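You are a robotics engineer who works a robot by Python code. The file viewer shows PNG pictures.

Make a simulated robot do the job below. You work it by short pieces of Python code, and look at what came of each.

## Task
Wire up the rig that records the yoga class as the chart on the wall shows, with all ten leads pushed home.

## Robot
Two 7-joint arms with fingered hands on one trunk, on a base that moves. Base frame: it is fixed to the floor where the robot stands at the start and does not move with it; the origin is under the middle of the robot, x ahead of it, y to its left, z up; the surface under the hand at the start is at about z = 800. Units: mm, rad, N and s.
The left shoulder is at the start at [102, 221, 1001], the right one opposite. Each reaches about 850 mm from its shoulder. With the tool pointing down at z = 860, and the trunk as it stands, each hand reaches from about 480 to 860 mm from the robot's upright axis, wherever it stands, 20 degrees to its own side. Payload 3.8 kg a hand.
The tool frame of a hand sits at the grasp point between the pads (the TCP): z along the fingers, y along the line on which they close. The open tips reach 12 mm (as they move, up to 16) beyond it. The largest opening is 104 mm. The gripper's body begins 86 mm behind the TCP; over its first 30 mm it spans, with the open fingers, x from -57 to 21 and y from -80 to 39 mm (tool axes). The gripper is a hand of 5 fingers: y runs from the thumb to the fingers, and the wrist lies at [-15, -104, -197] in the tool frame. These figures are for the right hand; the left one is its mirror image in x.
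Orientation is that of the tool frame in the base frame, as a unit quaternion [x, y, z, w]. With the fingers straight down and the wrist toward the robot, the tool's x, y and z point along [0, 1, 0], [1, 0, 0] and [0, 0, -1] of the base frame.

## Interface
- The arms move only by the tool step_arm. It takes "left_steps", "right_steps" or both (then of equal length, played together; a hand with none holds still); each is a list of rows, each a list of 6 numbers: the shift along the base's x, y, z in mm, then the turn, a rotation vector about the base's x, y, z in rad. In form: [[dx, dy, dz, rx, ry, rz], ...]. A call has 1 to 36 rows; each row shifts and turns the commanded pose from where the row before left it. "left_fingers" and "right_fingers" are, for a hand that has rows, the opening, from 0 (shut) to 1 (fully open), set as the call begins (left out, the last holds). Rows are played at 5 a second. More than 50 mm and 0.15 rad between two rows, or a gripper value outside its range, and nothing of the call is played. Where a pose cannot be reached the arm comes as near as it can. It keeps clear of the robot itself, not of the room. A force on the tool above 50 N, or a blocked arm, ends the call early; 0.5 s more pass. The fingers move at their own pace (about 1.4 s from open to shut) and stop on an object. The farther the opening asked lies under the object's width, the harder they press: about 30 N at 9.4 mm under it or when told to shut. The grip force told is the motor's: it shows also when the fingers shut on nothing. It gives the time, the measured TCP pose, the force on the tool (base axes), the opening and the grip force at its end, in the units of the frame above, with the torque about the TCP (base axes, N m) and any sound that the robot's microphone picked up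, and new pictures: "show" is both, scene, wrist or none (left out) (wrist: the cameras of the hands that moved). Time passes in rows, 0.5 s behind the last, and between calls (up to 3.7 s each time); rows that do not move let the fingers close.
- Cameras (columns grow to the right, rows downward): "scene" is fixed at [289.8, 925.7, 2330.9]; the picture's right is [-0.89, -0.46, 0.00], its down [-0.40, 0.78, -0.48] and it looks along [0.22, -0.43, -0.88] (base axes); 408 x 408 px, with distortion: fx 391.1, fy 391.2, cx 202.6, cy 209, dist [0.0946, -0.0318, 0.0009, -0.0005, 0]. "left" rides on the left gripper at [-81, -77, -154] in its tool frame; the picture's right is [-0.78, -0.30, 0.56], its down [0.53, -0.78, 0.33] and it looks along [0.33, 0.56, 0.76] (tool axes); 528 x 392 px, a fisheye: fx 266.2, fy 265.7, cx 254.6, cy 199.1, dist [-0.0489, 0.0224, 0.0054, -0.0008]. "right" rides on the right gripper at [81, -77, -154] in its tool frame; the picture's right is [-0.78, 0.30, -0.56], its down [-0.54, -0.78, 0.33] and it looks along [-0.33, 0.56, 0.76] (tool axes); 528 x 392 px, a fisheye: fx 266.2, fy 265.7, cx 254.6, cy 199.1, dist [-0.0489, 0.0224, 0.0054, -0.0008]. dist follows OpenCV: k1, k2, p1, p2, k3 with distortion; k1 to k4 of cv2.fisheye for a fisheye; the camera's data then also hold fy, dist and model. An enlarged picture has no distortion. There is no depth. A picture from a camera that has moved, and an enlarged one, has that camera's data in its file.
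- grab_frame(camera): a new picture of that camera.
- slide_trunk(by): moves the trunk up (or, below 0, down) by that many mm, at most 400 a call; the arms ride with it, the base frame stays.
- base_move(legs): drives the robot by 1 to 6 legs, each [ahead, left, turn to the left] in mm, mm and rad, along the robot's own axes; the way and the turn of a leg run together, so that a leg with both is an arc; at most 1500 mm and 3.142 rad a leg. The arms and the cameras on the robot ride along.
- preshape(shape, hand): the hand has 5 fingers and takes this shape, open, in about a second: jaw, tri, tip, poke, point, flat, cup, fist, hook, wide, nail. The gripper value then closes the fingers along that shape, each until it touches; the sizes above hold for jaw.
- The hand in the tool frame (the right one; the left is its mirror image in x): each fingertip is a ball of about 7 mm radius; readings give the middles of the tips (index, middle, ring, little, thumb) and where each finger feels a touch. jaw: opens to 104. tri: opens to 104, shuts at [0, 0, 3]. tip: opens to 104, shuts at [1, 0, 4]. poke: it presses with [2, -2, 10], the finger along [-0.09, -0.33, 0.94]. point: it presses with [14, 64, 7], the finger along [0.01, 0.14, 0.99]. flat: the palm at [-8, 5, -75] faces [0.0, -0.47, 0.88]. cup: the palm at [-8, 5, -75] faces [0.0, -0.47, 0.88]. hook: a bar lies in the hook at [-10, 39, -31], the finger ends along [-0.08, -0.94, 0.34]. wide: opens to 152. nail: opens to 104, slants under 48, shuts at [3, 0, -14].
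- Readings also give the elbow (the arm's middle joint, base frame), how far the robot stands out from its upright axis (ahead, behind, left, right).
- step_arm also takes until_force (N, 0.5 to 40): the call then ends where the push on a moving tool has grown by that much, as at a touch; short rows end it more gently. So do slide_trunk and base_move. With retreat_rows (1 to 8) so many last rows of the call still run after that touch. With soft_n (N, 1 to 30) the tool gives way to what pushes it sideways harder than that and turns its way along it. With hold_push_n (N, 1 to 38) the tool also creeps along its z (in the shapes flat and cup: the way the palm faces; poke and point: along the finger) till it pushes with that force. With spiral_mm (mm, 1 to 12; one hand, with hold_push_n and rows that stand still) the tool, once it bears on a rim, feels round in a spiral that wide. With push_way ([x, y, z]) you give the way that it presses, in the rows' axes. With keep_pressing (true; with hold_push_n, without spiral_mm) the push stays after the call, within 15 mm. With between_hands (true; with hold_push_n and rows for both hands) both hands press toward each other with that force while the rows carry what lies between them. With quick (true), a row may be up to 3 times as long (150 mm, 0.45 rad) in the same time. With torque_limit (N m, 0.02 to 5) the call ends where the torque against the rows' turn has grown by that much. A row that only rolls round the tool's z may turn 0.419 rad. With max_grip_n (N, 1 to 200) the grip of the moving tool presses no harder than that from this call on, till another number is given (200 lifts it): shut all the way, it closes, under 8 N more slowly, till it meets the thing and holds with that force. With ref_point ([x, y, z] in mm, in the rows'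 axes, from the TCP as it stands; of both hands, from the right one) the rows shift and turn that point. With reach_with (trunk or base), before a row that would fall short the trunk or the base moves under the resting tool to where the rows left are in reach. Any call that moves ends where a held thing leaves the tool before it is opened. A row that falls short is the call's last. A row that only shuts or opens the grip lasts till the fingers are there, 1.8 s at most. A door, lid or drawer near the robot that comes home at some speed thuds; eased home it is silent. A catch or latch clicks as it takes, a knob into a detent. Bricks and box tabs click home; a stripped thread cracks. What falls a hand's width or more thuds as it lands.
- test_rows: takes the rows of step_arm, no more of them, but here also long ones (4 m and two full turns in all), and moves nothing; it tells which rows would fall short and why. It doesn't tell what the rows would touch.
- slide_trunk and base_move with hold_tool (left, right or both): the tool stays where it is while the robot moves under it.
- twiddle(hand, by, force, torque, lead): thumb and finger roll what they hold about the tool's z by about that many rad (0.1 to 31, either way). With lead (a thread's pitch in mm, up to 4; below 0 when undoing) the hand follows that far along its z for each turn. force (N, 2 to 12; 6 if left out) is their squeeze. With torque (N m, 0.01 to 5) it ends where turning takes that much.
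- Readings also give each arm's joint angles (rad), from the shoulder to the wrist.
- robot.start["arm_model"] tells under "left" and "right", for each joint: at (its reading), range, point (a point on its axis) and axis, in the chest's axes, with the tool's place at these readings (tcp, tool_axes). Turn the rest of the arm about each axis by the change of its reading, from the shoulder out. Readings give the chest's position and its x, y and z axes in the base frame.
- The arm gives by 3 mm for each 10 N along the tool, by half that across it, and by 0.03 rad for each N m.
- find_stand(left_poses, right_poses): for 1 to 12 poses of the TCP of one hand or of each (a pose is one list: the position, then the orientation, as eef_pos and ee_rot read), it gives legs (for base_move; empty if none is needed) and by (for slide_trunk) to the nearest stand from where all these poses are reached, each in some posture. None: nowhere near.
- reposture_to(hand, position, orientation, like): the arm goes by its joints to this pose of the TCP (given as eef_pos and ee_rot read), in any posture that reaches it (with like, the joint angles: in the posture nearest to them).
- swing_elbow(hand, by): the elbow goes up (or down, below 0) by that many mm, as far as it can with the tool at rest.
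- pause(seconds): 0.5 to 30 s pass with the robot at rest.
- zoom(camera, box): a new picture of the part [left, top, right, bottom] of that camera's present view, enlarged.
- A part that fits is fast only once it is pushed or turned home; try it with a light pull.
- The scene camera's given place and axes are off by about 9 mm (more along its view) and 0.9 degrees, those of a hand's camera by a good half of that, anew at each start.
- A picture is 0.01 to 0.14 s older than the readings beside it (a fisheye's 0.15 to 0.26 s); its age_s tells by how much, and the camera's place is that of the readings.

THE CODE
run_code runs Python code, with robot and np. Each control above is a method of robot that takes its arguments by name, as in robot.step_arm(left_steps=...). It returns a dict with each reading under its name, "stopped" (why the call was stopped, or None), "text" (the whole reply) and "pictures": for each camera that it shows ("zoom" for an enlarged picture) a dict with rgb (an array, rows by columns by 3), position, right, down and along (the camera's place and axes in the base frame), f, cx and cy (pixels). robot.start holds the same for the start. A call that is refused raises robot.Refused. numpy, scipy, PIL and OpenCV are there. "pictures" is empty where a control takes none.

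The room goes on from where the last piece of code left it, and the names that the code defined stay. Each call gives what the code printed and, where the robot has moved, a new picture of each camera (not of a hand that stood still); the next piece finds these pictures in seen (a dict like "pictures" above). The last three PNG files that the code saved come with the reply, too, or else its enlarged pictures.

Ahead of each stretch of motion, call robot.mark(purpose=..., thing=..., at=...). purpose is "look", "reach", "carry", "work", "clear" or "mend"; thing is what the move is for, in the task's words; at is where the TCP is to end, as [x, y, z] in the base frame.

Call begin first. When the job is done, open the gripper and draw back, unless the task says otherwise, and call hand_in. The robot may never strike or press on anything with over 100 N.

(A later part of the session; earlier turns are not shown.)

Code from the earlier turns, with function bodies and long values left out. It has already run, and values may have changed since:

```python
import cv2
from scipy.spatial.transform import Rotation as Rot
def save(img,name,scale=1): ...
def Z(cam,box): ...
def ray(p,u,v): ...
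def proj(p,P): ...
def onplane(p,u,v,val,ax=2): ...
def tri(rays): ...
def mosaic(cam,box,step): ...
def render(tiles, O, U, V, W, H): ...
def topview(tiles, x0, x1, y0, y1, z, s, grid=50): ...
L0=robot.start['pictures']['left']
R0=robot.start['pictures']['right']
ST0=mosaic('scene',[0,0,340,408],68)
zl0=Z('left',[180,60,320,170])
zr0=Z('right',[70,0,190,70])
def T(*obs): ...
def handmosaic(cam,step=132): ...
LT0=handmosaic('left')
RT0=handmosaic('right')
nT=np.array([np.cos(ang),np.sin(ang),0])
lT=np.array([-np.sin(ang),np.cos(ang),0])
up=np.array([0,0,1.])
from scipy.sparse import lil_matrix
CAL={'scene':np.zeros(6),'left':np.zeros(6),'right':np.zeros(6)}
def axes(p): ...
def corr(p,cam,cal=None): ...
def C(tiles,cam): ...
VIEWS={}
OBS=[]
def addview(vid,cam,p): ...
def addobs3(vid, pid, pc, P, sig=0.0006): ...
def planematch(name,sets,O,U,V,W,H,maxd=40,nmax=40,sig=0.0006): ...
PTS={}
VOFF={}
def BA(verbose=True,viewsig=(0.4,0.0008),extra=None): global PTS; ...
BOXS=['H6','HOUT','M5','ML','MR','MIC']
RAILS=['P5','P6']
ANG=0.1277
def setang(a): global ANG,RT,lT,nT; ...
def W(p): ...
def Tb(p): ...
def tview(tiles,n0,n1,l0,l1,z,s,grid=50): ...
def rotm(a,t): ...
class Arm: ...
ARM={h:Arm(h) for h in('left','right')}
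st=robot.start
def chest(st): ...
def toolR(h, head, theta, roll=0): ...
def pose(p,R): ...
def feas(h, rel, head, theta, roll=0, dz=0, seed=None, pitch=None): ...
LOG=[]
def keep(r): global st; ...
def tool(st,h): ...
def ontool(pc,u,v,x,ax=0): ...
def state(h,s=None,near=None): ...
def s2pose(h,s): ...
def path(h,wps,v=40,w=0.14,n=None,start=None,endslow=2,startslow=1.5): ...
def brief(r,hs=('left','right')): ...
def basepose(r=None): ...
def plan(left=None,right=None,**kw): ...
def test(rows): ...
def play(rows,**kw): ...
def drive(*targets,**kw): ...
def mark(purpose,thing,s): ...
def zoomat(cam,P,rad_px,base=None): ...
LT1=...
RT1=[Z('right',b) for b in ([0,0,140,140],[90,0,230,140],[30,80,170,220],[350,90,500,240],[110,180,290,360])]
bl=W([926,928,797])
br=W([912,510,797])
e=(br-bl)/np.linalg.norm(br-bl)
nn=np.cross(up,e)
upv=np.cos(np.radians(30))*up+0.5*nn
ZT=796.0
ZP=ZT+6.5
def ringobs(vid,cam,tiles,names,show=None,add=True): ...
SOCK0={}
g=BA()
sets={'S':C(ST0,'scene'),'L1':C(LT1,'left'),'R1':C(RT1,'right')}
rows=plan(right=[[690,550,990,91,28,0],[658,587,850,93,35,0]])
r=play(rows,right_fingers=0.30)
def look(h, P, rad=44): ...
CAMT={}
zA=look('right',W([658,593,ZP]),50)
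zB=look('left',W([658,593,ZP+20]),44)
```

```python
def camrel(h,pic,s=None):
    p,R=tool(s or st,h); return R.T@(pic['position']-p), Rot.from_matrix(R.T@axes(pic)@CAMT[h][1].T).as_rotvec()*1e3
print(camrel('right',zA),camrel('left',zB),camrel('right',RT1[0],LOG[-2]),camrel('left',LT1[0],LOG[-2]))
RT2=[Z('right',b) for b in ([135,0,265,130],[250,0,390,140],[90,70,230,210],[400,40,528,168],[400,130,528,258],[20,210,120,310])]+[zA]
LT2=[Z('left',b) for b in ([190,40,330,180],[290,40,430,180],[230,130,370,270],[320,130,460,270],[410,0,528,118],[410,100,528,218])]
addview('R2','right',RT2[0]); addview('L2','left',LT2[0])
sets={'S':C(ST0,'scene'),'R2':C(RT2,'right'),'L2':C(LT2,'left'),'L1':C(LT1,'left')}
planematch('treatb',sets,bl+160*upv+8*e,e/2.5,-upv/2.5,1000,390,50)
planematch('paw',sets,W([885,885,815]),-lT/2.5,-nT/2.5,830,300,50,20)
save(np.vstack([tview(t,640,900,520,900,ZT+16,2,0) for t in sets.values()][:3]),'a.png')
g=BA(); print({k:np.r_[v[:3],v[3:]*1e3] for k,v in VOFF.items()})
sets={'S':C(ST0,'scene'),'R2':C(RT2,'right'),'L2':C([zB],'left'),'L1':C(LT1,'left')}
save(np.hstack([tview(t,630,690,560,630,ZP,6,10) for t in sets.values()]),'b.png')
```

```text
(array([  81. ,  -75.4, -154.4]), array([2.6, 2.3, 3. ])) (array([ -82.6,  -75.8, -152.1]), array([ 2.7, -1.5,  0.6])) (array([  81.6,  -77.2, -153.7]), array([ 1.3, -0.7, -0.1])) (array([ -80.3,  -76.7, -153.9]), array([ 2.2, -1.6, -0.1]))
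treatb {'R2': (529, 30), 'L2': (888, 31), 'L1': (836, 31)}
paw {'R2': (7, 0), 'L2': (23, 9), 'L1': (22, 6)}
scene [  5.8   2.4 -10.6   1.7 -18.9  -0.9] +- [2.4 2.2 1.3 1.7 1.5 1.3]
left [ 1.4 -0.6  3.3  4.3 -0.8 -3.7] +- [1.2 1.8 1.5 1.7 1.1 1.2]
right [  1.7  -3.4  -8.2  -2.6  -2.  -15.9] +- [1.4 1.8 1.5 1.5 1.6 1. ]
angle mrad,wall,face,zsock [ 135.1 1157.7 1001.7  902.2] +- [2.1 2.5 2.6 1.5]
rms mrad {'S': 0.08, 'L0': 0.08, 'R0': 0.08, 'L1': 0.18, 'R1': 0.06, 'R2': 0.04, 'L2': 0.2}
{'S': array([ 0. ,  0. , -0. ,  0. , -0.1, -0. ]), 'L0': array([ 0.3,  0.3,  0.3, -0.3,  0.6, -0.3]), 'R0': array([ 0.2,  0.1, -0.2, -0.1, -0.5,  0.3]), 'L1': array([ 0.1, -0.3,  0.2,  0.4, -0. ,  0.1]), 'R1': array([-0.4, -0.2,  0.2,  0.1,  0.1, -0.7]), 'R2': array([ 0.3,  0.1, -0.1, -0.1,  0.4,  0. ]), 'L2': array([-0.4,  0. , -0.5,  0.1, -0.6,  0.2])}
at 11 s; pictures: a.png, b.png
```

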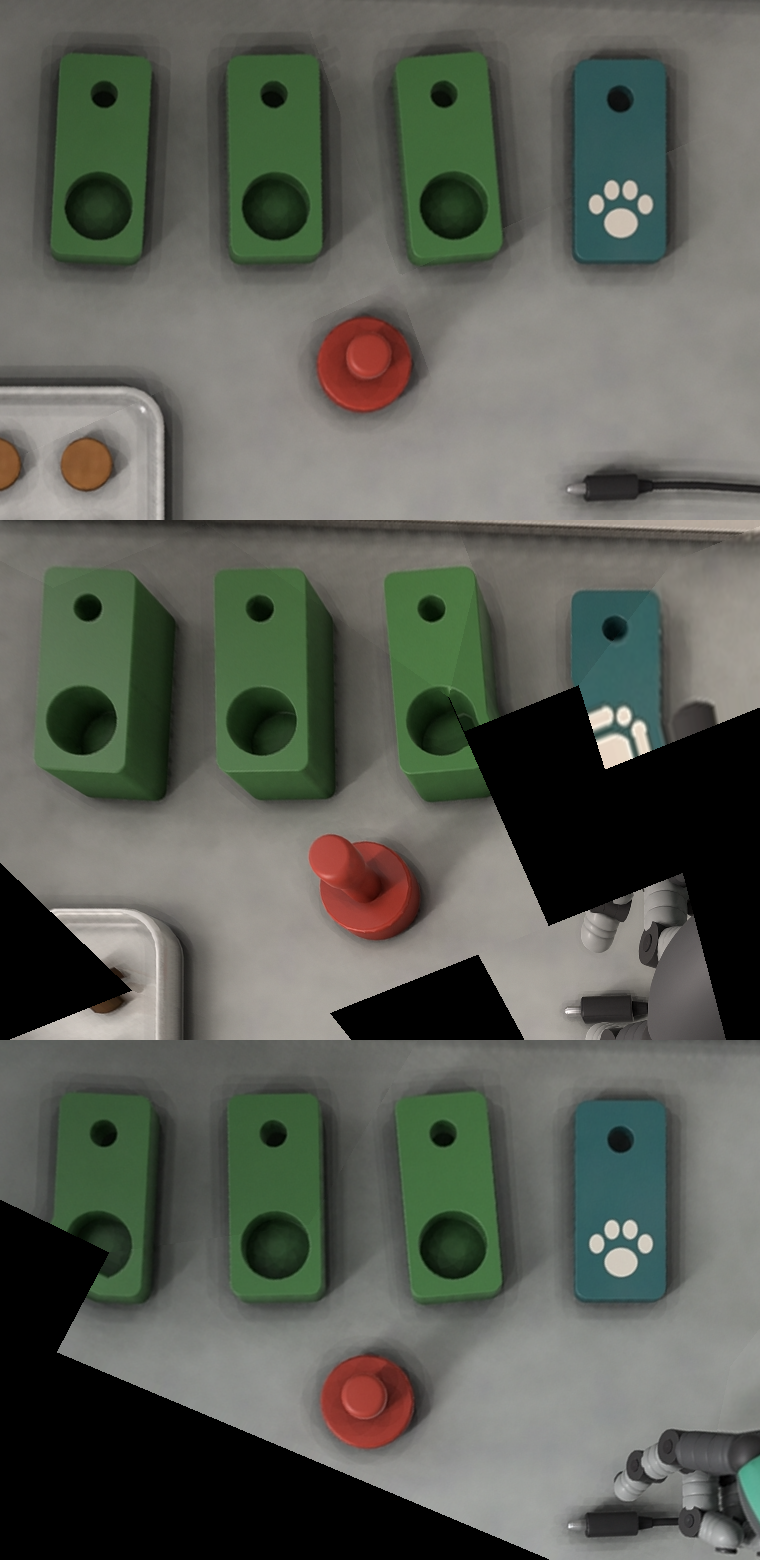

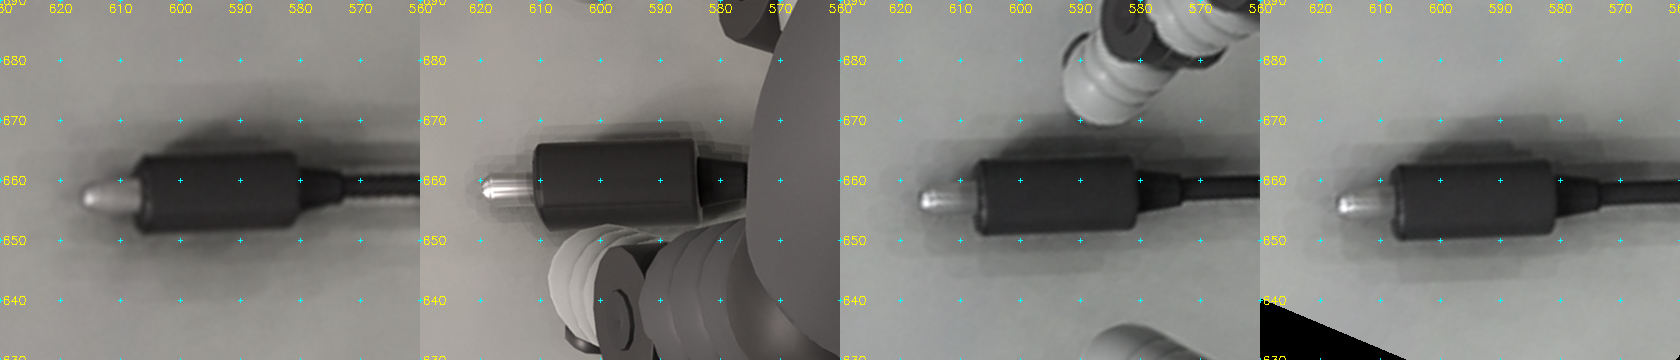

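```python
ZT=800.6; ZP=ZT+6.2
PAIRS={'left':[],'right':[]}
def addpair(h,pic,s=None):
    p,R=tool(s or st,h); PAIRS[h].append((R.T@(pic['position']-p),R.T@axes(pic)))
    # share both hands through the mirror
    F=np.diag([-1.,1,1]); allp=PAIRS['right']+[(F@a,F@M@F) for a,M in PAIRS['left']]
    t=np.mean([a for a,M in allp],0); M=Rot.from_matrix([M for a,M in allp]).mean().as_matrix()
    CAMT['right']=(t,M); CAMT['left']=(F@t,F@M@F)
addpair('left',L0,robot.start);addpair('right',R0,robot.start);addpair('left',LT1[0],LOG[-2]);addpair('right',RT1[0],LOG[-2]);addpair('left',zB);addpair('right',zA)
print(CAMT['right'][0],np.round(CAMT['right'][1].T,4).tolist())
def toolfrompic(h,pic):
    pic=pic.get('raw',pic); R=axes(pic)@CAMT[h][1].T; return pic['position']-R@CAMT[h][0],R
def drawtips(pc,h,im,s=1,hp=None):
    p,R=hp or toolfrompic(h,pc)
    for t in (st[h+'_fingertips'][0],st[h+'_fingertips'][4]):
        P=p+R@np.array(t); u,v=proj(pc,P)[0]; rr=7*pc['f']/((P-pc['position'])@pc['along'])
        cv2.circle(im,(int(u*s*16),int(v*s*16)),int(rr*s*16),(0,255,0),1,cv2.LINE_AA,4)
def big(pc,s=1.5): return cv2.resize(pc['rgb'],None,fx=s,fy=s,interpolation=cv2.INTER_CUBIC)
a=corr(zA,'right'); im=big(a); drawtips(a,'right',im,1.5)
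b=corr(zB,'left'); im2=big(b); drawtips(b,'right',im2,1.5,toolfrompic('right',zA))
print(Tb(toolfrompic('right',zA)[0]),state('right'))
save(np.hstack([im,im2]),'a.png')
sets={'S':C(ST0,'scene'),'R2':C(RT2,'right'),'L2':C([zB],'left'),'L1':C(LT1,'left')}
save(np.hstack([tview(t,630,690,560,630,ZP,6,10) for t in sets.values()]),'b.png')
```

```text
[  81.7  -76.3 -153.7] [[-0.7756, 0.2959, -0.5576], [-0.5347, -0.7774, 0.3312], [-0.3355, 0.555, 0.7612]]
[656.  588.  854.2] [655.3 588.5 854.1  93.   34.8   0.1]
at 11 s; pictures: a.png, b.png
```

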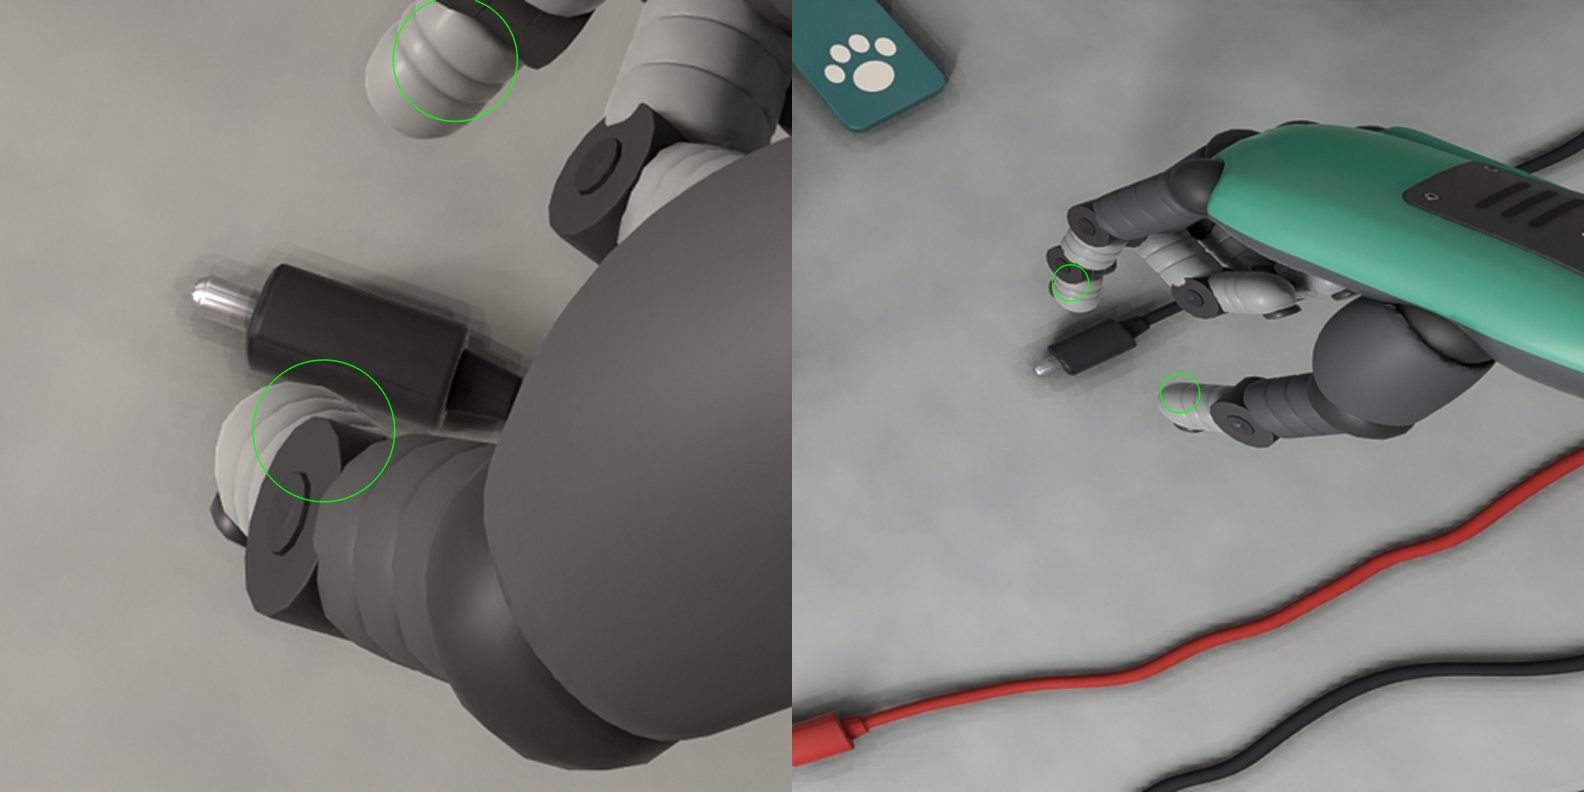

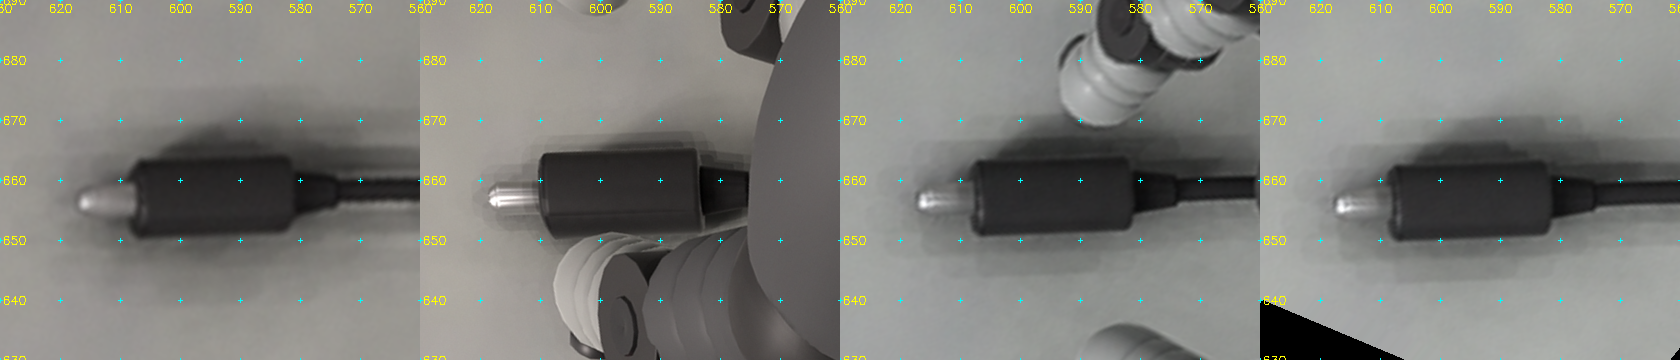

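```python
def crop(tiles,P,rad,s):
    # view square-on to the ray through P
    o=tiles[0]['position']; d=(P-o)/np.linalg.norm(P-o); U=np.cross(tiles[0]['down'],d);U/=np.linalg.norm(U);V=np.cross(d,U)
    n=int(2*rad*s); return render(tiles,P-rad*U-rad*V,U/s,V/s,n,n).copy(),(P-rad*U-rad*V,U/s,V/s)
def tipP(h,s,i,pic): 
    p,R=toolfrompic(h,pic); return p+R@np.array(s[h+'_fingertips'][i])
zL=[Z('left',[200,160,270,230]),Z('left',[250,300,320,370])]
items=[('R2','right',[zA],tipP('right',st,0,zA)),('R2','right',[zA],tipP('right',st,4,zA)),('L2','left',[zB],tipP('right',st,0,zA)),('L2','left',[zB],tipP('right',st,4,zA)),
('L2','left',zL,tipP('left',st,0,zB)),('L2','left',zL,tipP('left',st,4,zB)),('R0','right',RT0,tipP('right',robot.start,0,R0)),('R0','right',RT0,tipP('right',robot.start,4,R0)),
('S','scene',ST0,tipP('left',robot.start,4,L0)),('S','scene',ST0,tipP('right',robot.start,4,R0)),('L0','left',LT0,tipP('left',robot.start,0,L0)),('L0','left',LT0,tipP('left',robot.start,4,L0))]
def showtips():
    global frames
    ims=[];frames=[]
    for vid,cam,t,P in items:
        im,fr=crop(C(t,cam),P,20,8); frames.append((fr,corr(t[0],cam))); cv2.circle(im,(160,160),56,(0,255,0),1)
        for k in range(0,320,40): cv2.line(im,(k,0),(k,6),(255,255,0),1); cv2.line(im,(0,k),(6,k),(255,255,0),1)
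        ims.append(im)
    save(np.vstack([np.hstack(ims[i:i+4]) for i in (0,4,8)]),'a.png')
showtips()
```

```text
at 11 s; pictures: a.png
```

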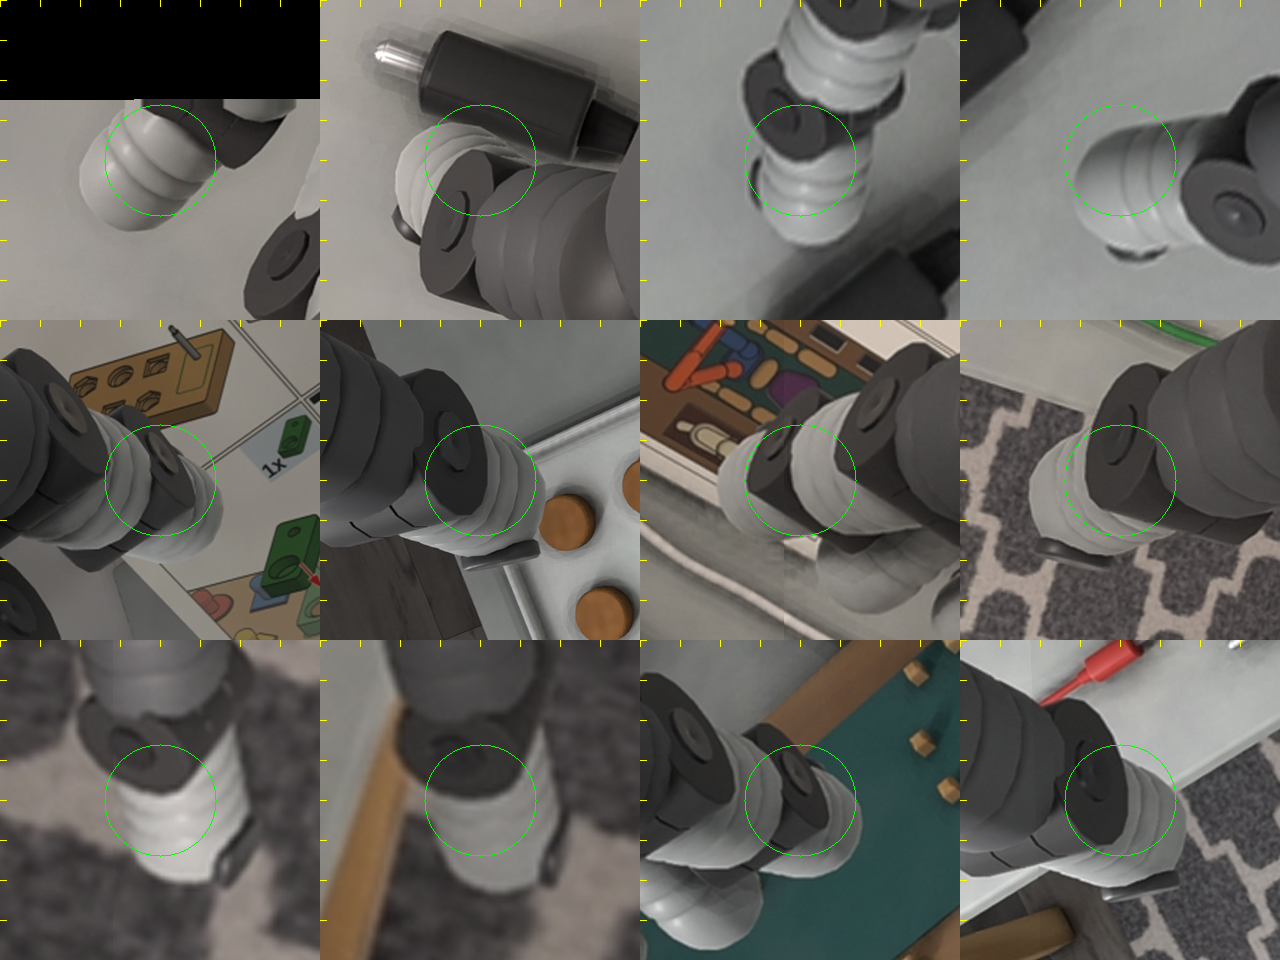

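```python
import inspect
KNOWN={}
cent=[(134,177),(135,181),(174,194),(173,189),(168,186),(167,178),(132,163),(128,177),(186,186),(176,196),(166,182),(168,187)]
for i,((vid,cam,t,P),(u,v),((O,U,V),pc)) in enumerate(zip(items,cent,frames)):
    pid=f'tip{i}'; KNOWN[pid]=(P,1.0); addobs3(vid,pid,pc,O+u*U+v*V,0.4/np.linalg.norm(P-pc['position']))
import scipy.sparse.linalg as sl, scipy.sparse as sp
from scipy.optimize._numdiff import approx_derivative
from collections import Counter
GEO=np.array([135.,1158,1002,902,836.5]); VSIG={}
def BA(verbose=True,viewsig=(0.5,0.001)):
    global PTS,GEO
    cn=Counter(o[1] for o in OBS); pids=[p for p in cn if cn[p]>=2 or p in KNOWN or p in BOXS+RAILS]; pi={p:i for i,p in enumerate(pids)}
    obs=[o for o in OBS if o[1] in pi]; cams=['scene','left','right']; vids=list(VIEWS); vi={v:i for i,v in enumerate(vids)}
    oc=np.array([cams.index(VIEWS[o[0]][0]) for o in obs]); ov=np.array([vi[o[0]] for o in obs]); op=np.array([pi[o[1]] for o in obs])
    pos=np.array([VIEWS[o[0]][1] for o in obs]); M=np.array([VIEWS[o[0]][2] for o in obs]); D=np.array([o[2] for o in obs]); sg=np.array([o[3] for o in obs])
    e1=np.cross(D,[0,1,0]);e1/=np.linalg.norm(e1,axis=1)[:,None];e2=np.cross(D,e1)
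    P0=[PTS[p] if p in PTS else KNOWN[p][0] if p in KNOWN else SOCK0[p] if p in SOCK0 else tri([(VIEWS[o[0]][1],VIEWS[o[0]][2]@o[2]) for o in obs if o[1]==p])[0] for p in pids]
    nv=len(vids); n0=18+6*nv+5; sc=np.array([1,1,1,1e-3,1e-3,1e-3])
    x0=np.concatenate([CAL[c]/sc for c in cams]+[VOFF.get(v,np.zeros(6))/sc for v in vids]+[GEO,np.ravel(P0)])
    fl=[pi[p] for p in pids if p.startswith('floor')]; ch=[pi[p] for p in pids if p.startswith('chart')]
    sk=[pi[p] for p in pids if p in BOXS]; sk2=[pi[p] for p in pids if p in RAILS]; kn=[pi[p] for p in pids if p in KNOWN]
    KP=np.array([KNOWN[p][0] for p in pids if p in KNOWN]); KS=np.array([KNOWN[p][1] for p in pids if p in KNOWN])
    VS=np.array([[VSIG.get(v,viewsig)[0]]*3+[VSIG.get(v,viewsig)[1]]*3 for v in vids])
    def geo(x):
        c=x[:18].reshape(3,6)*sc; v=x[18:18+6*nv].reshape(nv,6)*sc; P=x[n0:].reshape(-1,3)
        t=c[oc,:3]+v[ov,:3]; R=Rot.from_rotvec(c[oc,3:]+v[ov,3:]).as_matrix()
        X=np.einsum('nji,nj->ni',M,P[op]-pos)-t; X=np.einsum('nji,nj->ni',R,X); X/=np.linalg.norm(X,axis=1)[:,None]
        return c,v,P,np.stack([(X*e1).sum(1),(X*e2).sum(1)],1)
    def f(x):
        c,v,P,r=geo(x); a,dw,dr,zs,zr=x[n0-5:n0]; n=np.array([np.cos(a/1e3),np.sin(a/1e3),0])
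        r=r/sg[:,None]; rn=np.linalg.norm(r,axis=1,keepdims=True)+1e-9; r=r*np.sqrt(2*4*(np.sqrt(1+rn**2/4)-1)+1e-18)/rn
        return np.concatenate([r.ravel(),c[0]/[5,5,7,.009,.009,.009],c[1]/[3,3,4,.006,.006,.006],c[2]/[3,3,4,.006,.006,.006],(v/VS).ravel(),
             (P[fl,2]-3)/15,(P[ch]@n-dw)/2,(P[sk+sk2]@n-dr)/0.3,(P[sk,2]-zs)/0.2,(P[sk2,2]-zr)/0.2,((P[kn]-KP)/KS[:,None]).ravel()])
    m=len(f(x0)); S=lil_matrix((m,len(x0)),dtype=int)
    for i in range(len(obs)):
        S[2*i:2*i+2,list(range(6*oc[i],6*oc[i]+6))+list(range(18+6*ov[i],24+6*ov[i]))+list(range(n0+3*op[i],n0+3*op[i]+3))]=1
    k=2*len(obs)
    for j in range(18+6*nv): S[k+j,j]=1
    k+=18+6*nv
    for j in fl+ch+sk+sk2+sk+sk2+list(np.repeat(kn,3)): S[k,n0+3*j:n0+3*j+3]=1; S[k,n0-5:n0]=1; k+=1
    x=x0; S=S.tocsr()
    for it in range(15):
        J=approx_derivative(f,x,sparsity=S,method='2-point',abs_step=1e-4); r=f(x)
        Hs=(J.T@J+1e-6*sp.eye(len(x))).tocsc(); dx=-sl.spsolve(Hs,J.T@r); x=x+dx
        if np.abs(dx).max()<0.02: break
    c,v,P,r=geo(x)
    for i,k in enumerate(cams): CAL[k]=c[i]
    for i,k in enumerate(vids): VOFF[k]=v[i]
    PTS={p:P[i] for p,i in pi.items()}; GEO=x[n0-5:n0].copy()
    if verbose:
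        sd=np.sqrt(np.diag(np.linalg.inv(Hs.toarray())))
        for i,k in enumerate(cams): print(k,c[i]/sc,'+-',sd[6*i:6*i+6])
        print('angle mrad,wall,face,zsock,zrail',GEO,'+-',sd[n0-5:n0],'cost',round(float((f(x)**2).sum()),1))
        print('last views',{k:v[i]/sc for i,k in list(enumerate(vids))[-4:]})
    return GEO
BA(); print({k:PTS[k]-KNOWN[k][0] for k in KNOWN})
showtips()
sets={'S':C(ST0,'scene'),'R2':C(RT2,'right'),'L2':C([zB],'left'),'L1':C(LT1,'left')}
ZT=GEO[3]-101.6; ZP=ZT+6.2
save(np.hstack([tview(t,630,690,560,630,ZP,6,10) for t in sets.values()]),'b.png')
```

```text
scene [  4.    1.1 -11.9   2.9 -19.4  -0.5] +- [1.8 1.9 1.1 1.6 1.5 1.3]
left [ 0.8 -3.7  3.9  5.8 -0.8 -4.6] +- [0.6 0.6 0.7 1.4 1.1 1.1]
right [  4.3  -5.4  -6.7  -1.7  -0.7 -15.9] +- [0.5 0.5 0.7 1.4 1.3 1. ]
angle mrad,wall,face,zsock,zrail [ 135.2 1161.9 1005.9  903.2  837.6] +- [1.8 0.8 0.8 1.  1.1] cost 76.9
last views {'L1': array([ 0.1, -0.4,  0.4,  0.2, -0.1, -0. ]), 'R1': array([-0.5, -0.4,  0.4, -0. ,  0.2, -0.7]), 'R2': array([ 0.2,  0. , -0.2,  0.1,  0.2, -0.2]), 'L2': array([-0.4,  0.1, -0.5,  0.1, -0.7,  0.1])}
{'tip0': array([0.1, 0.1, 0.1]), 'tip1': array([-0.1, -0.2, -0.1]), 'tip2': array([-0.6, -0.2, -0. ]), 'tip3': array([-0.2, -0.3,  0.1]), 'tip4': array([0.1, 0. , 0.1]), 'tip5': array([ 0.6, -0.1, -0. ]), 'tip6': array([0.9, 0.8, 0.4]), 'tip7': array([-0.3,  0.4, -0.2]), 'tip8': array([-0.7,  0. , -0.1]), 'tip9': array([ 0. ,  0.8, -0.7]), 'tip10': array([ 0.1, -0.6, -0.2]), 'tip11': array([-0.4, -0.5, -0.3])}
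at 11 s; pictures: a.png, b.png
```

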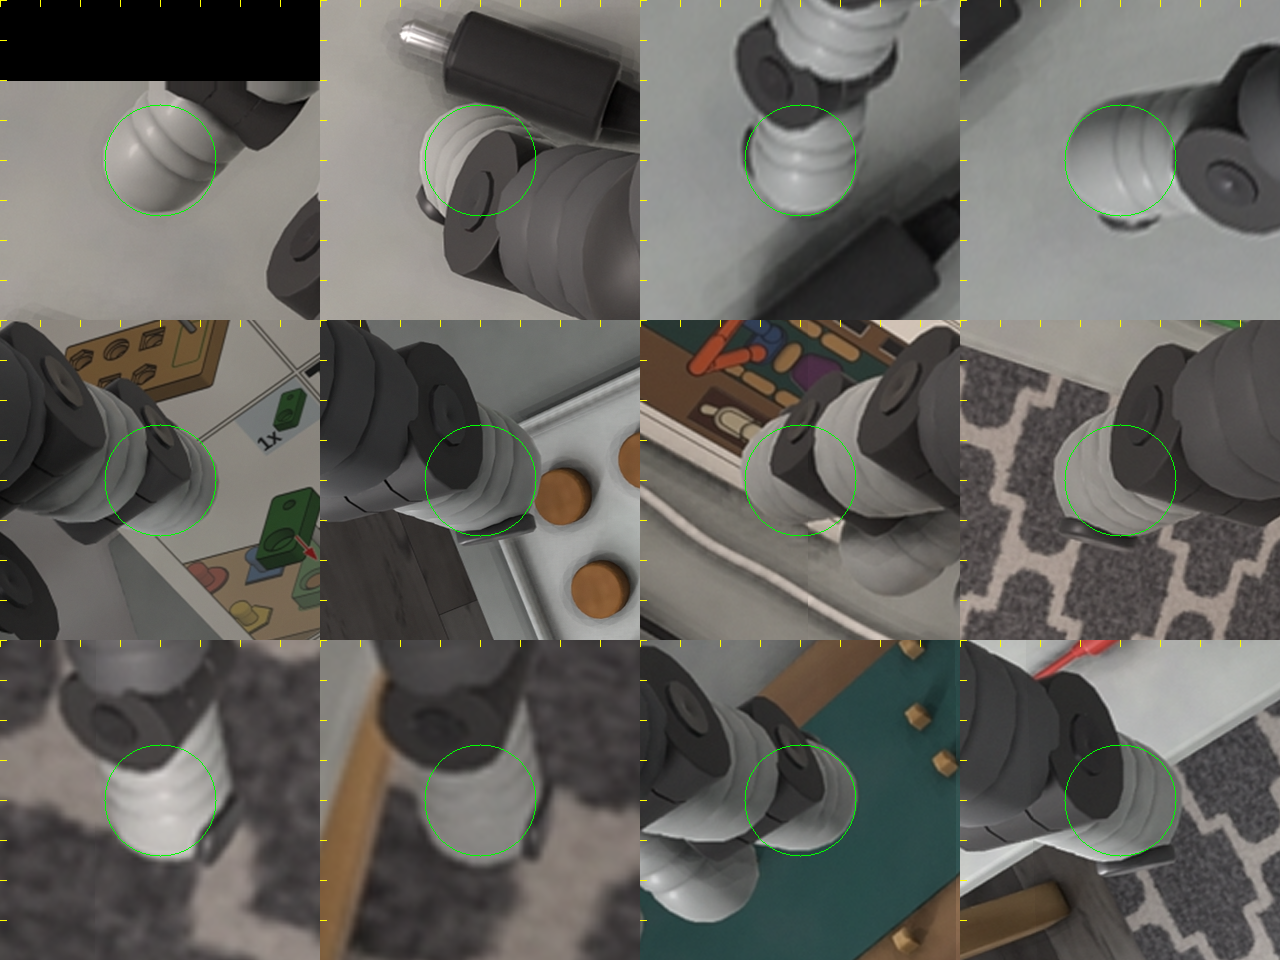

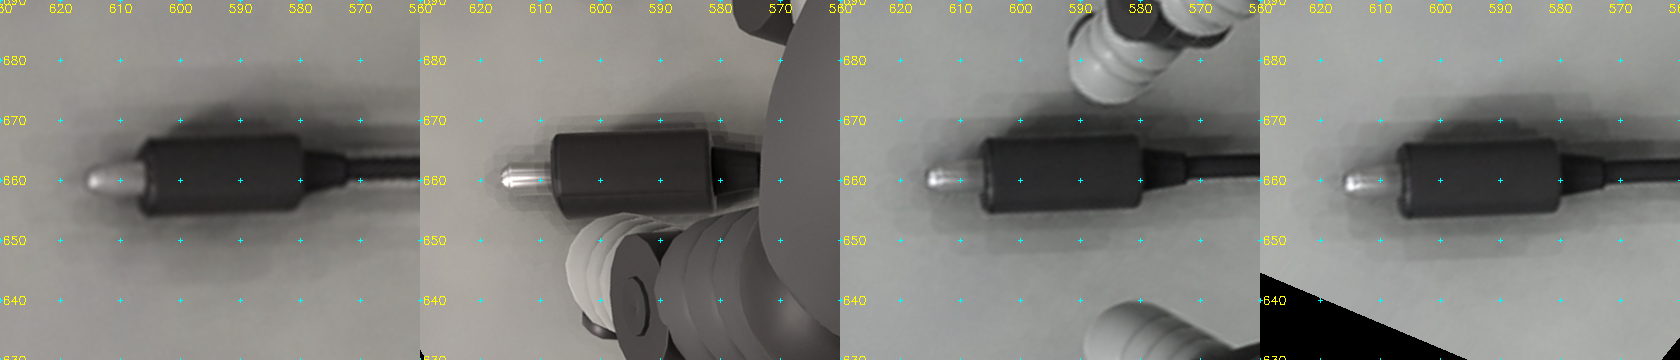

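```python
def best(h):
    # TCP state from the hand camera's pose where a fresh one is at hand
    return state(h)
tgt=np.array([661.3,590.0,816.5,92.5,35,0])
rows=path('right',[[661.3,590,835,92.5,35,0],tgt],v=10,startslow=0,endslow=1)+[[0,0,-0.8,0,0,0]]*10
r=play({'right_steps':rows},until_force=2.5); print(r['right_fingertips'])
zA=look('right',W([661,593,ZP]),44); addpair('right',zA); print(Tb(toolfrompic('right',zA)[0]))
a=corr(zA,'right'); im=big(a); drawtips(a,'right',im,1.5); save(im,'a.png')
```

```text
t=13.6 stopped=None base=[251.2 532.9  -1. ]
 right [664.  588.  826.   93.   35.4   0.6] F=[-0.3  0.5  0.2] gap=28.9 grip=0.1 q=[0.48, 0.56, -1.03, 2.0, -2.86, 0.9, -1.81]
 right hand out of reach, approached as far as the arm can: row 4 (row 4: joint 5 at its end (1 is at the shoulder); short by 9.0 mm and 0.0 rad)
 right joints allow a turn about the tool's z of: [0.0, -2.618]
[[0.1, 22.1, 4.6], [-9.3, -4.5, -47.1], [-25.0, -7.2, -54.9], [-36.1, -8.5, -62.5], [0.6, -22.7, 2.9]]
[664.1 586.9 826.5]
at 14 s; pictures: scene, right, a.png
```

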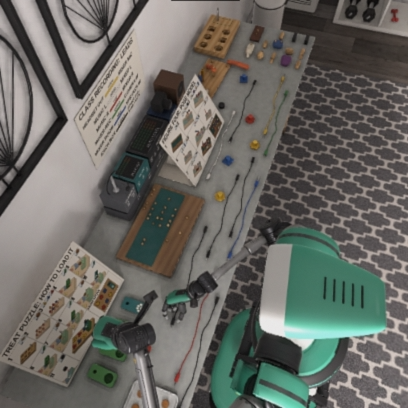

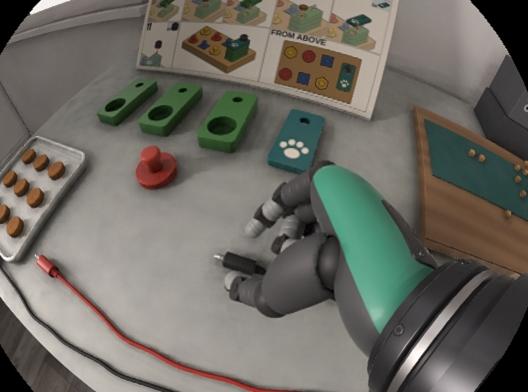

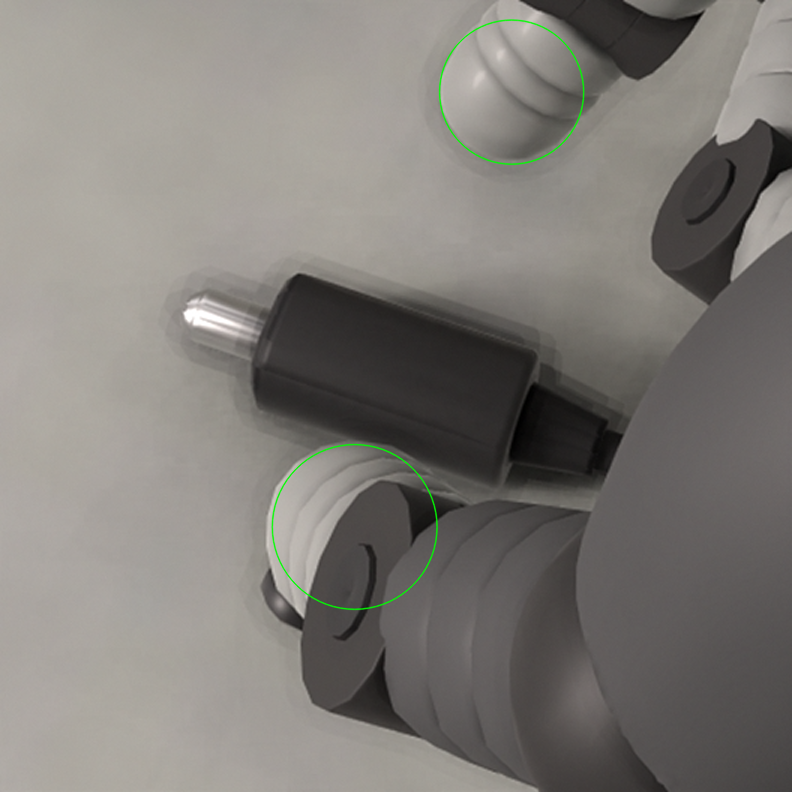

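```python
def chest_at(bp,s=None):
    # chest pose if the base stood at bp=(n,l[,deg])
    s=s or st; cp,cR=chest(s); x,y,a=s['robot x, y, heading']; Rb=rotm(up,a); rel=Rb.T@(cp-[x,y,0]); relR=Rb.T@cR
    R2=rotm(up,ANG+np.radians(bp[2] if len(bp)>2 else 0)); return W([bp[0],bp[1],0])+R2@rel,R2@relR
def selfmotion(h,s6,bp=None,q=None,n=14,step=0.2):
    A=ARM[h]; cp,cR=chest(st) if bp is None else chest_at(bp); p,R=s2pose(h,np.array(s6,float)); p=cR.T@(p-cp); R=cR.T@R
    lim=A.lim.copy(); A.lim=lim+[-3,3]
    q0,e,m,P=A.ik(p,R,st[h+'_joint angles'] if q is None else q,40,0); out=[]
    if e<1:
      for sg in(1,-1):
        q=q0.copy(); prev=None; seq=[]
        for i in range(n):
            t,Rc,P,Ax=A.fk(q); J=np.vstack([np.cross(Ax,t-P).T/300,Ax.T]); v=np.linalg.svd(J)[2][-1]
            v=v*np.sign(v[2])*sg if prev is None else v*np.sign(v@prev); prev=v
            seq.append((Tb(cp+cR@P[3]),q.copy(),float(np.min(np.minimum(q-lim[:,0],lim[:,1]-q))))); q=A.ik(p,R,q+step*v,6,0)[0]
        out=seq[::-1] if sg==1 else out+seq[1:]
    A.lim=lim; return out
def showsm(*a,**k):
    for e,q,m in selfmotion(*a,**k): print('  elbow',e,np.round(q,2).tolist(),round(m,2))
print(Tb(st['right_elbow']))
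showsm('right',[661.3,590,812,92.5,35,0],n=6,step=0.4)
print('insert P6'); showsm('right',[990,27,837,0,35,0],bp=(300,200),q=[1.2,.8,-1,1.3,-1,1.2,-2],n=5,step=0.4)
print('lift'); showsm('right',[750,400,1000,45,35,0],bp=(300,400),q=[1.2,.8,-1,1.3,-1,1.2,-2],n=5,step=0.4)
```

```text
[396.6 175.3 961.7]
  elbow [234.6 447.2 936.3] [-0.22, -0.44, -0.24, 1.99, -3.06, 1.09, -3.08] -0.19
  elbow [247.5 381.1 909.9] [-0.14, -0.19, -0.35, 1.99, -3.0, 1.06, -2.81] -0.14
  elbow [273.6 315.8 900. ] [-0.03, 0.04, -0.49, 1.99, -2.96, 1.02, -2.54] -0.1
  elbow [309.2 257.8 906.4] [0.1, 0.25, -0.64, 1.99, -2.93, 0.98, -2.28] -0.06
  elbow [349.5 211.8 926.1] [0.27, 0.43, -0.83, 1.99, -2.91, 0.93, -2.03] -0.05
  elbow [389.9 179.7 954.8] [0.46, 0.56, -1.04, 1.99, -2.91, 0.89, -1.79] -0.05
  elbow [427.5 160.5 988.3] [0.68, 0.64, -1.26, 1.99, -2.92, 0.85, -1.57] -0.06
  elbow [ 461.6  152.2 1024.4] [0.9, 0.67, -1.5, 1.99, -2.94, 0.81, -1.35] -0.08
  elbow [ 492.4  153.5 1062.7] [1.13, 0.66, -1.74, 1.99, -2.97, 0.78, -1.13] -0.11
  elbow [ 520.   164.1 1103. ] [1.35, 0.61, -1.97, 1.99, -3.01, 0.76, -0.89] -0.15
  elbow [ 543.6  184.9 1144.9] [1.54, 0.52, -2.18, 1.99, -3.07, 0.74, -0.64] -0.2
insert P6
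  elbow [ 560.6    5.4 1003.9] [0.87, -0.03, -0.53, 0.9, -3.64, 1.43, -0.89] -0.78
  elbow [ 572.9  -19.  1018. ] [0.95, 0.07, -0.78, 0.9, -3.39, 1.47, -0.78] -0.53
  elbow [ 585.9  -37.3 1038.1] [1.06, 0.15, -1.05, 0.9, -3.15, 1.49, -0.67] -0.28
  elbow [ 598.4  -48.6 1062.5] [1.17, 0.2, -1.31, 0.9, -2.9, 1.47, -0.55] -0.04
  elbow [ 609.9  -52.2 1089.4] [1.3, 0.22, -1.58, 0.9, -2.67, 1.43, -0.45] 0.2
  elbow [ 619.4  -48.  1117.1] [1.43, 0.2, -1.85, 0.9, -2.43, 1.37, -0.35] 0.43
  elbow [ 626.3  -36.  1143.8] [1.55, 0.14, -2.12, 0.9, -2.2, 1.29, -0.27] 0.44
  elbow [ 629.9  -16.7 1167.3] [1.65, 0.06, -2.39, 0.9, -1.96, 1.18, -0.21] 0.18
  elbow [ 629.8    8.2 1185.4] [1.73, -0.04, -2.64, 0.9, -1.71, 1.07, -0.18] -0.08
lift
  elbow [495.2 143.8 948.8] [0.6, 0.21, -0.86, 2.24, -3.35, 1.93, -1.38] -0.49
  elbow [530.5 107.5 985.3] [0.79, 0.34, -0.99, 2.24, -3.15, 1.95, -1.17] -0.29
  elbow [ 559.5   80.8 1030.4] [0.99, 0.44, -1.15, 2.24, -2.95, 1.94, -0.96] -0.09
  elbow [ 581.6   63.7 1081.6] [1.21, 0.51, -1.33, 2.24, -2.77, 1.88, -0.77] 0.09
  elbow [ 596.6   56.3 1137. ] [1.44, 0.54, -1.52, 2.24, -2.61, 1.8, -0.59] 0.2
  elbow [ 603.8   59.  1195.2] [1.69, 0.53, -1.72, 2.24, -2.47, 1.7, -0.44] 0.27
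  elbow [ 602.6   72.5 1255.3] [1.93, 0.47, -1.92, 2.24, -2.34, 1.56, -0.29] 0.27
  elbow [ 591.2   98.3 1314.8] [2.16, 0.37, -2.1, 2.24, -2.22, 1.4, -0.15] 0.27
  elbow [ 568.3  137.3 1369. ] [2.38, 0.23, -2.26, 2.24, -2.11, 1.21, -0.02] 0.27
at 14 s; pictures: none, as the robot has not moved
```

```python
def nat(h,s6,bp,flip,ez=None):
    # joints with the elbow at a middling swivel
    sg=1 if h=='right' else -1
    seed=np.array([1.1,.5,-1.2,1.5,-2.7*sg,1.2*sg,-1.0*sg])
    sm=selfmotion(h,s6,bp,q=seed,n=9,step=0.25)
    if not sm: return None
    out=[]
    for e,q,m in sm:
        q=q.copy()
        if flip: q[4]+=np.pi; q[5]*=-1; q[6]+=np.pi
        q[[4,6]]=(q[[4,6]]+np.pi)%(2*np.pi)-np.pi
        lim=ARM[h].lim; out.append((e,q,float(np.min(np.minimum(q-lim[:,0],lim[:,1]-q)))))
    return min(out,key=lambda o:abs(o[1][2]+1.2))
for h in('right','left'):
    sg=1 if h=='right' else -1; print(h)
    for nm,s6 in [('pick90',[710,-100,812,90,35,0]),('pick90 out',[650,-350,812,90,35,0]),('pick135',[700,-100,812,135,35,0]),('pick180',[700,-100,812,180,35,0]),('high90',[750,-100,1200,90,35,0]),('high45',[800,-150,1200,45,35,0]),
                  ('rail',[990,-200,837,0,35,0]),('rail c',[990,-80,837,0,35,0]),('rail r15',[990,-150,837,0,35,15]),('top r30',[990,-150,903,0,35,30]),('top r0',[990,-200,903,0,35,0]),('top r45',[990,-150,903,0,35,45]),('pre r30',[900,-150,950,0,35,30])]:
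        s6=np.array(s6,float); s6[1]*=sg; s6[3]*=sg
        a=nat(h,s6,(310,0),0); b=nat(h,s6,(310,0),1)
        print(' %-10s'%nm,*( ['none'] if a is None else [a[0],np.round(a[1],2).tolist(),round(a[2],2),'|',np.round(b[1][4:],2).tolist(),round(b[2],2)]))
```

```text
right
 pick90     [ 426.1 -476.6 1079.8] [0.64, 1.18, -1.24, 2.16, -2.83, 0.52, -1.51] 0.03 | [0.31, -0.52, 1.63] 0.35
 pick90 out [ 344.6 -509.6 1223.7] [0.46, 1.77, -1.26, 1.95, -2.81, -0.29, -1.48] 0.05 | [0.33, 0.29, 1.67] 0.56
 pick135    [ 469.8 -455.  1071.5] [0.83, 1.03, -1.23, 1.79, -1.26, 0.73, 2.85] 0.15 | [1.88, -0.73, -0.29] 0.72
 pick180    [ 550.6 -367.8 1043.7] [0.99, 0.63, -1.2, 1.3, -1.21, 1.47, 2.26] 0.54 | [1.93, -1.47, -0.88] 0.54
 high90     [ 480.5 -477.9 1220.6] [1.78, 1.18, -1.16, 2.19, -1.57, 1.17, -1.84] 0.32 | [1.57, -1.17, 1.3] 0.32
 high45     [ 527.2 -447.6 1225.1] [1.77, 0.99, -1.15, 2.2, -2.06, 1.7, -1.08] 0.3 | [1.08, -1.7, 2.06] 0.3
 rail       [ 596.2 -277.1 1049.1] [1.1, 0.29, -1.22, 1.03, -2.98, 1.5, -0.59] -0.11 | [0.17, -1.5, 2.55] 0.45
 rail c     [ 606.2 -165.6 1064.7] [1.17, -0.09, -1.25, 0.66, -3.01, 1.5, -0.53] -0.15 | [0.13, -1.5, 2.61] 0.32
 rail r15   [ 595.  -274.8 1046.2] [1.08, 0.28, -1.12, 1.08, -2.84, 1.43, -0.55] 0.02 | [0.3, -1.43, 2.6] 0.41
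 top r30    [ 596.2 -327.  1082.3] [1.2, 0.47, -1.15, 1.27, -2.49, 1.39, -0.5] 0.37 | [0.65, -1.39, 2.64] 0.36
 top r0     [ 602.8 -294.9 1070.8] [1.18, 0.36, -1.19, 1.18, -2.92, 1.63, -0.66] -0.06 | [0.22, -1.63, 2.49] 0.38
 top r45    [ 585.8 -359.4 1096.9] [1.24, 0.6, -1.23, 1.3, -2.2, 1.17, -0.46] 0.66 | [0.94, -1.17, 2.68] 0.32
 pre r30    [ 568.5 -391.8 1109.8] [1.26, 0.73, -1.25, 1.77, -2.36, 1.56, -0.27] 0.44 | [0.78, -1.56, 2.87] 0.13
left
 pick90     [ 431.   481.2 1076.8] [0.63, 1.16, -1.24, 2.17, 0.28, -0.54, 1.66] 0.34 | [-2.86, 0.54, -1.49] 0.01
 pick90 out [ 354.3  515.7 1229.9] [0.32, 1.78, -1.15, 1.97, -2.65, -0.29, -1.62] 0.22 | [0.49, 0.29, 1.52] 0.54
 pick135    [ 473.5  460.2 1070.3] [0.82, 1.03, -1.23, 1.8, 1.86, -0.72, -0.27] 0.71 | [-1.28, 0.72, 2.88] 0.13
 pick180    [ 553.   372.4 1042.4] [0.98, 0.63, -1.2, 1.31, 1.93, -1.46, -0.87] 0.55 | [-1.21, 1.46, 2.27] 0.55
 high90     [ 481.9  483.7 1230.5] [1.88, 1.18, -1.27, 2.2, 1.58, -1.14, 1.32] 0.32 | [-1.56, 1.14, -1.82] 0.32
 high45     [ 533.5  450.6 1226.4] [1.78, 0.98, -1.16, 2.2, 1.08, -1.72, 2.08] 0.29 | [-2.06, 1.72, -1.06] 0.29
 rail       [ 600.8  282.3 1053.6] [1.13, 0.3, -1.26, 1.03, 0.2, -1.51, 2.58] 0.43 | [-2.94, 1.51, -0.57] -0.08
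 rail c     [ 605.8  165.6 1063.5] [1.16, -0.1, -1.21, 0.64, 0.09, -1.5, 2.6] 0.3 | [-3.05, 1.5, -0.54] -0.19
 rail r15   [ 605.   284.9 1062.5] [1.16, 0.31, -1.27, 1.08, 0.42, -1.41, 2.67] 0.33 | [-2.72, 1.41, -0.47] 0.14
 top r30    [ 602.5  335.4 1094.9] [1.26, 0.49, -1.25, 1.28, 0.72, -1.37, 2.7] 0.3 | [-2.43, 1.37, -0.44] 0.44
 top r0     [ 602.1  294.5 1061.8] [1.14, 0.34, -1.12, 1.18, 0.16, -1.65, 2.46] 0.36 | [-2.98, 1.65, -0.68] -0.12
 top r45    [ 589.   364.2 1097.5] [1.25, 0.6, -1.24, 1.31, 0.94, -1.17, 2.7] 0.3 | [-2.2, 1.17, -0.44] 0.66
 pre r30    [ 570.2  391.3 1095.7] [1.2, 0.7, -1.17, 1.77, 0.73, -1.61, 2.85] 0.15 | [-2.41, 1.61, -0.29] 0.4
at 14 s; pictures: none, as the robot has not moved
```

```python
mark('mend','black lead',[661,590,885])
rows=plan(right=[[662,586,915,92.5,35,0]]); test(rows); play(rows)
s6=[661.3,590,885,92.5,35,0]; b=nat('right',s6,basepose(),1); print(b)
p,R=s2pose('right',np.array(s6)); pp=pose(p,R)
r=keep(robot.reposture_to(hand='right',position=pp[:3],orientation=pp[3:],like=[float(x) for x in b[1]])); brief(r,['right'])
rows={'right_steps':path('right',[[661.3,590,835,92.5,35,0],tgt],v=20,startslow=0,endslow=1)+[[0,0,-0.8,0,0,0]]*10}; test(rows)
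```

```text
test [4] every row is in reach
right fingertips at the last pose, as now bent (base frame): [[599.0, 676.0, 912.0], [579.0, 636.0, 948.0], [580.0, 618.0, 946.0], [581.0, 605.0, 945.0], [555.0, 668.0, 912.0]]
t=14.8 stopped=None base=[251.2 532.9  -1. ]
 right [661.8 584.4 914.8  92.3  34.9  -0.2] F=[-0.2 -0.7  0.1] gap=28.9 grip=0.1 q=[0.58, 0.57, -0.96, 2.19, -2.76, 1.14, -1.79]
 right joints allow a turn about the tool's z of: [5.585, -0.873]
(array([436.3, 158.8, 995.7]), array([ 0.7,  0.6, -1.1,  2.1,  0.4, -1. ,  1.5]), 0.36790427024623895)
t=18.9 stopped=None base=[251.2 532.9  -1. ]
 right [660.1 589.4 883.4  92.1  35.1   0.1] F=[-0.9 -0.4  0.5] gap=28.9 grip=0.0 q=[0.65, 0.62, -1.09, 2.14, 0.34, -1.04, 1.46]
test [14] every row is in reach
right fingertips at the last pose, as now bent (base frame): [[598.0, 681.0, 807.0], [580.0, 640.0, 843.0], [580.0, 622.0, 841.0], [581.0, 609.0, 840.0], [554.0, 672.0, 808.0]]
at 19 s; pictures: scene, right
```

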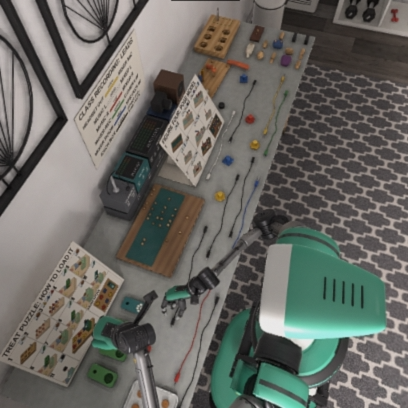

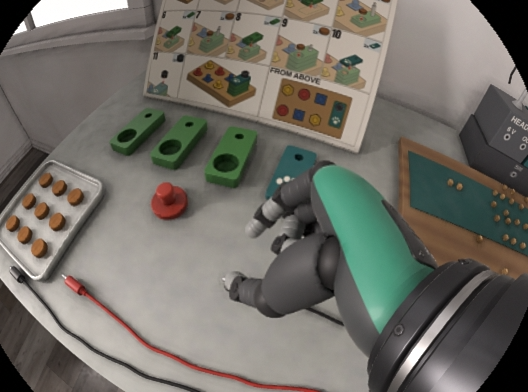

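```python
mark('reach','black lead',[661,590,812])
r=play(rows,until_force=2.5); print(r['right_fingertips'])
zA=look('right',W([661,593,ZP]),44); addpair('right',zA); print(Tb(toolfrompic('right',zA)[0]))
a=corr(zA,'right'); im=big(a); drawtips(a,'right',im,1.5); save(im,'a.png')
```

```text
t=24.0 stopped=stopped in row 14 (right hand): the force on the tool changed by as much as was asked; the commanded pose now lies on the row's line, as far along as the tool got base=[251.2 532.9  -1. ]
 right [663.6 591.2 816.4  93.   34.9  -0.1] F=[-0.2  0.1  0.1] gap=29.1 grip=0.2 q=[0.56, 0.6, -1.14, 1.99, 0.24, -0.87, 1.45]
 right joints allow a turn about the tool's z of: [2.269, -5.934]
 stopped in row 14 (right hand): the force on the tool changed by as much as was asked; the commanded pose now lies on the row's line, as far along as the tool got
[[0.1, 22.1, 4.6], [-9.3, -4.5, -47.1], [-25.0, -7.2, -54.9], [-36.1, -8.5, -62.5], [0.6, -22.7, 2.9]]
[661.8 591.3 816.5]
at 24 s; pictures: scene, right, left, a.png
```

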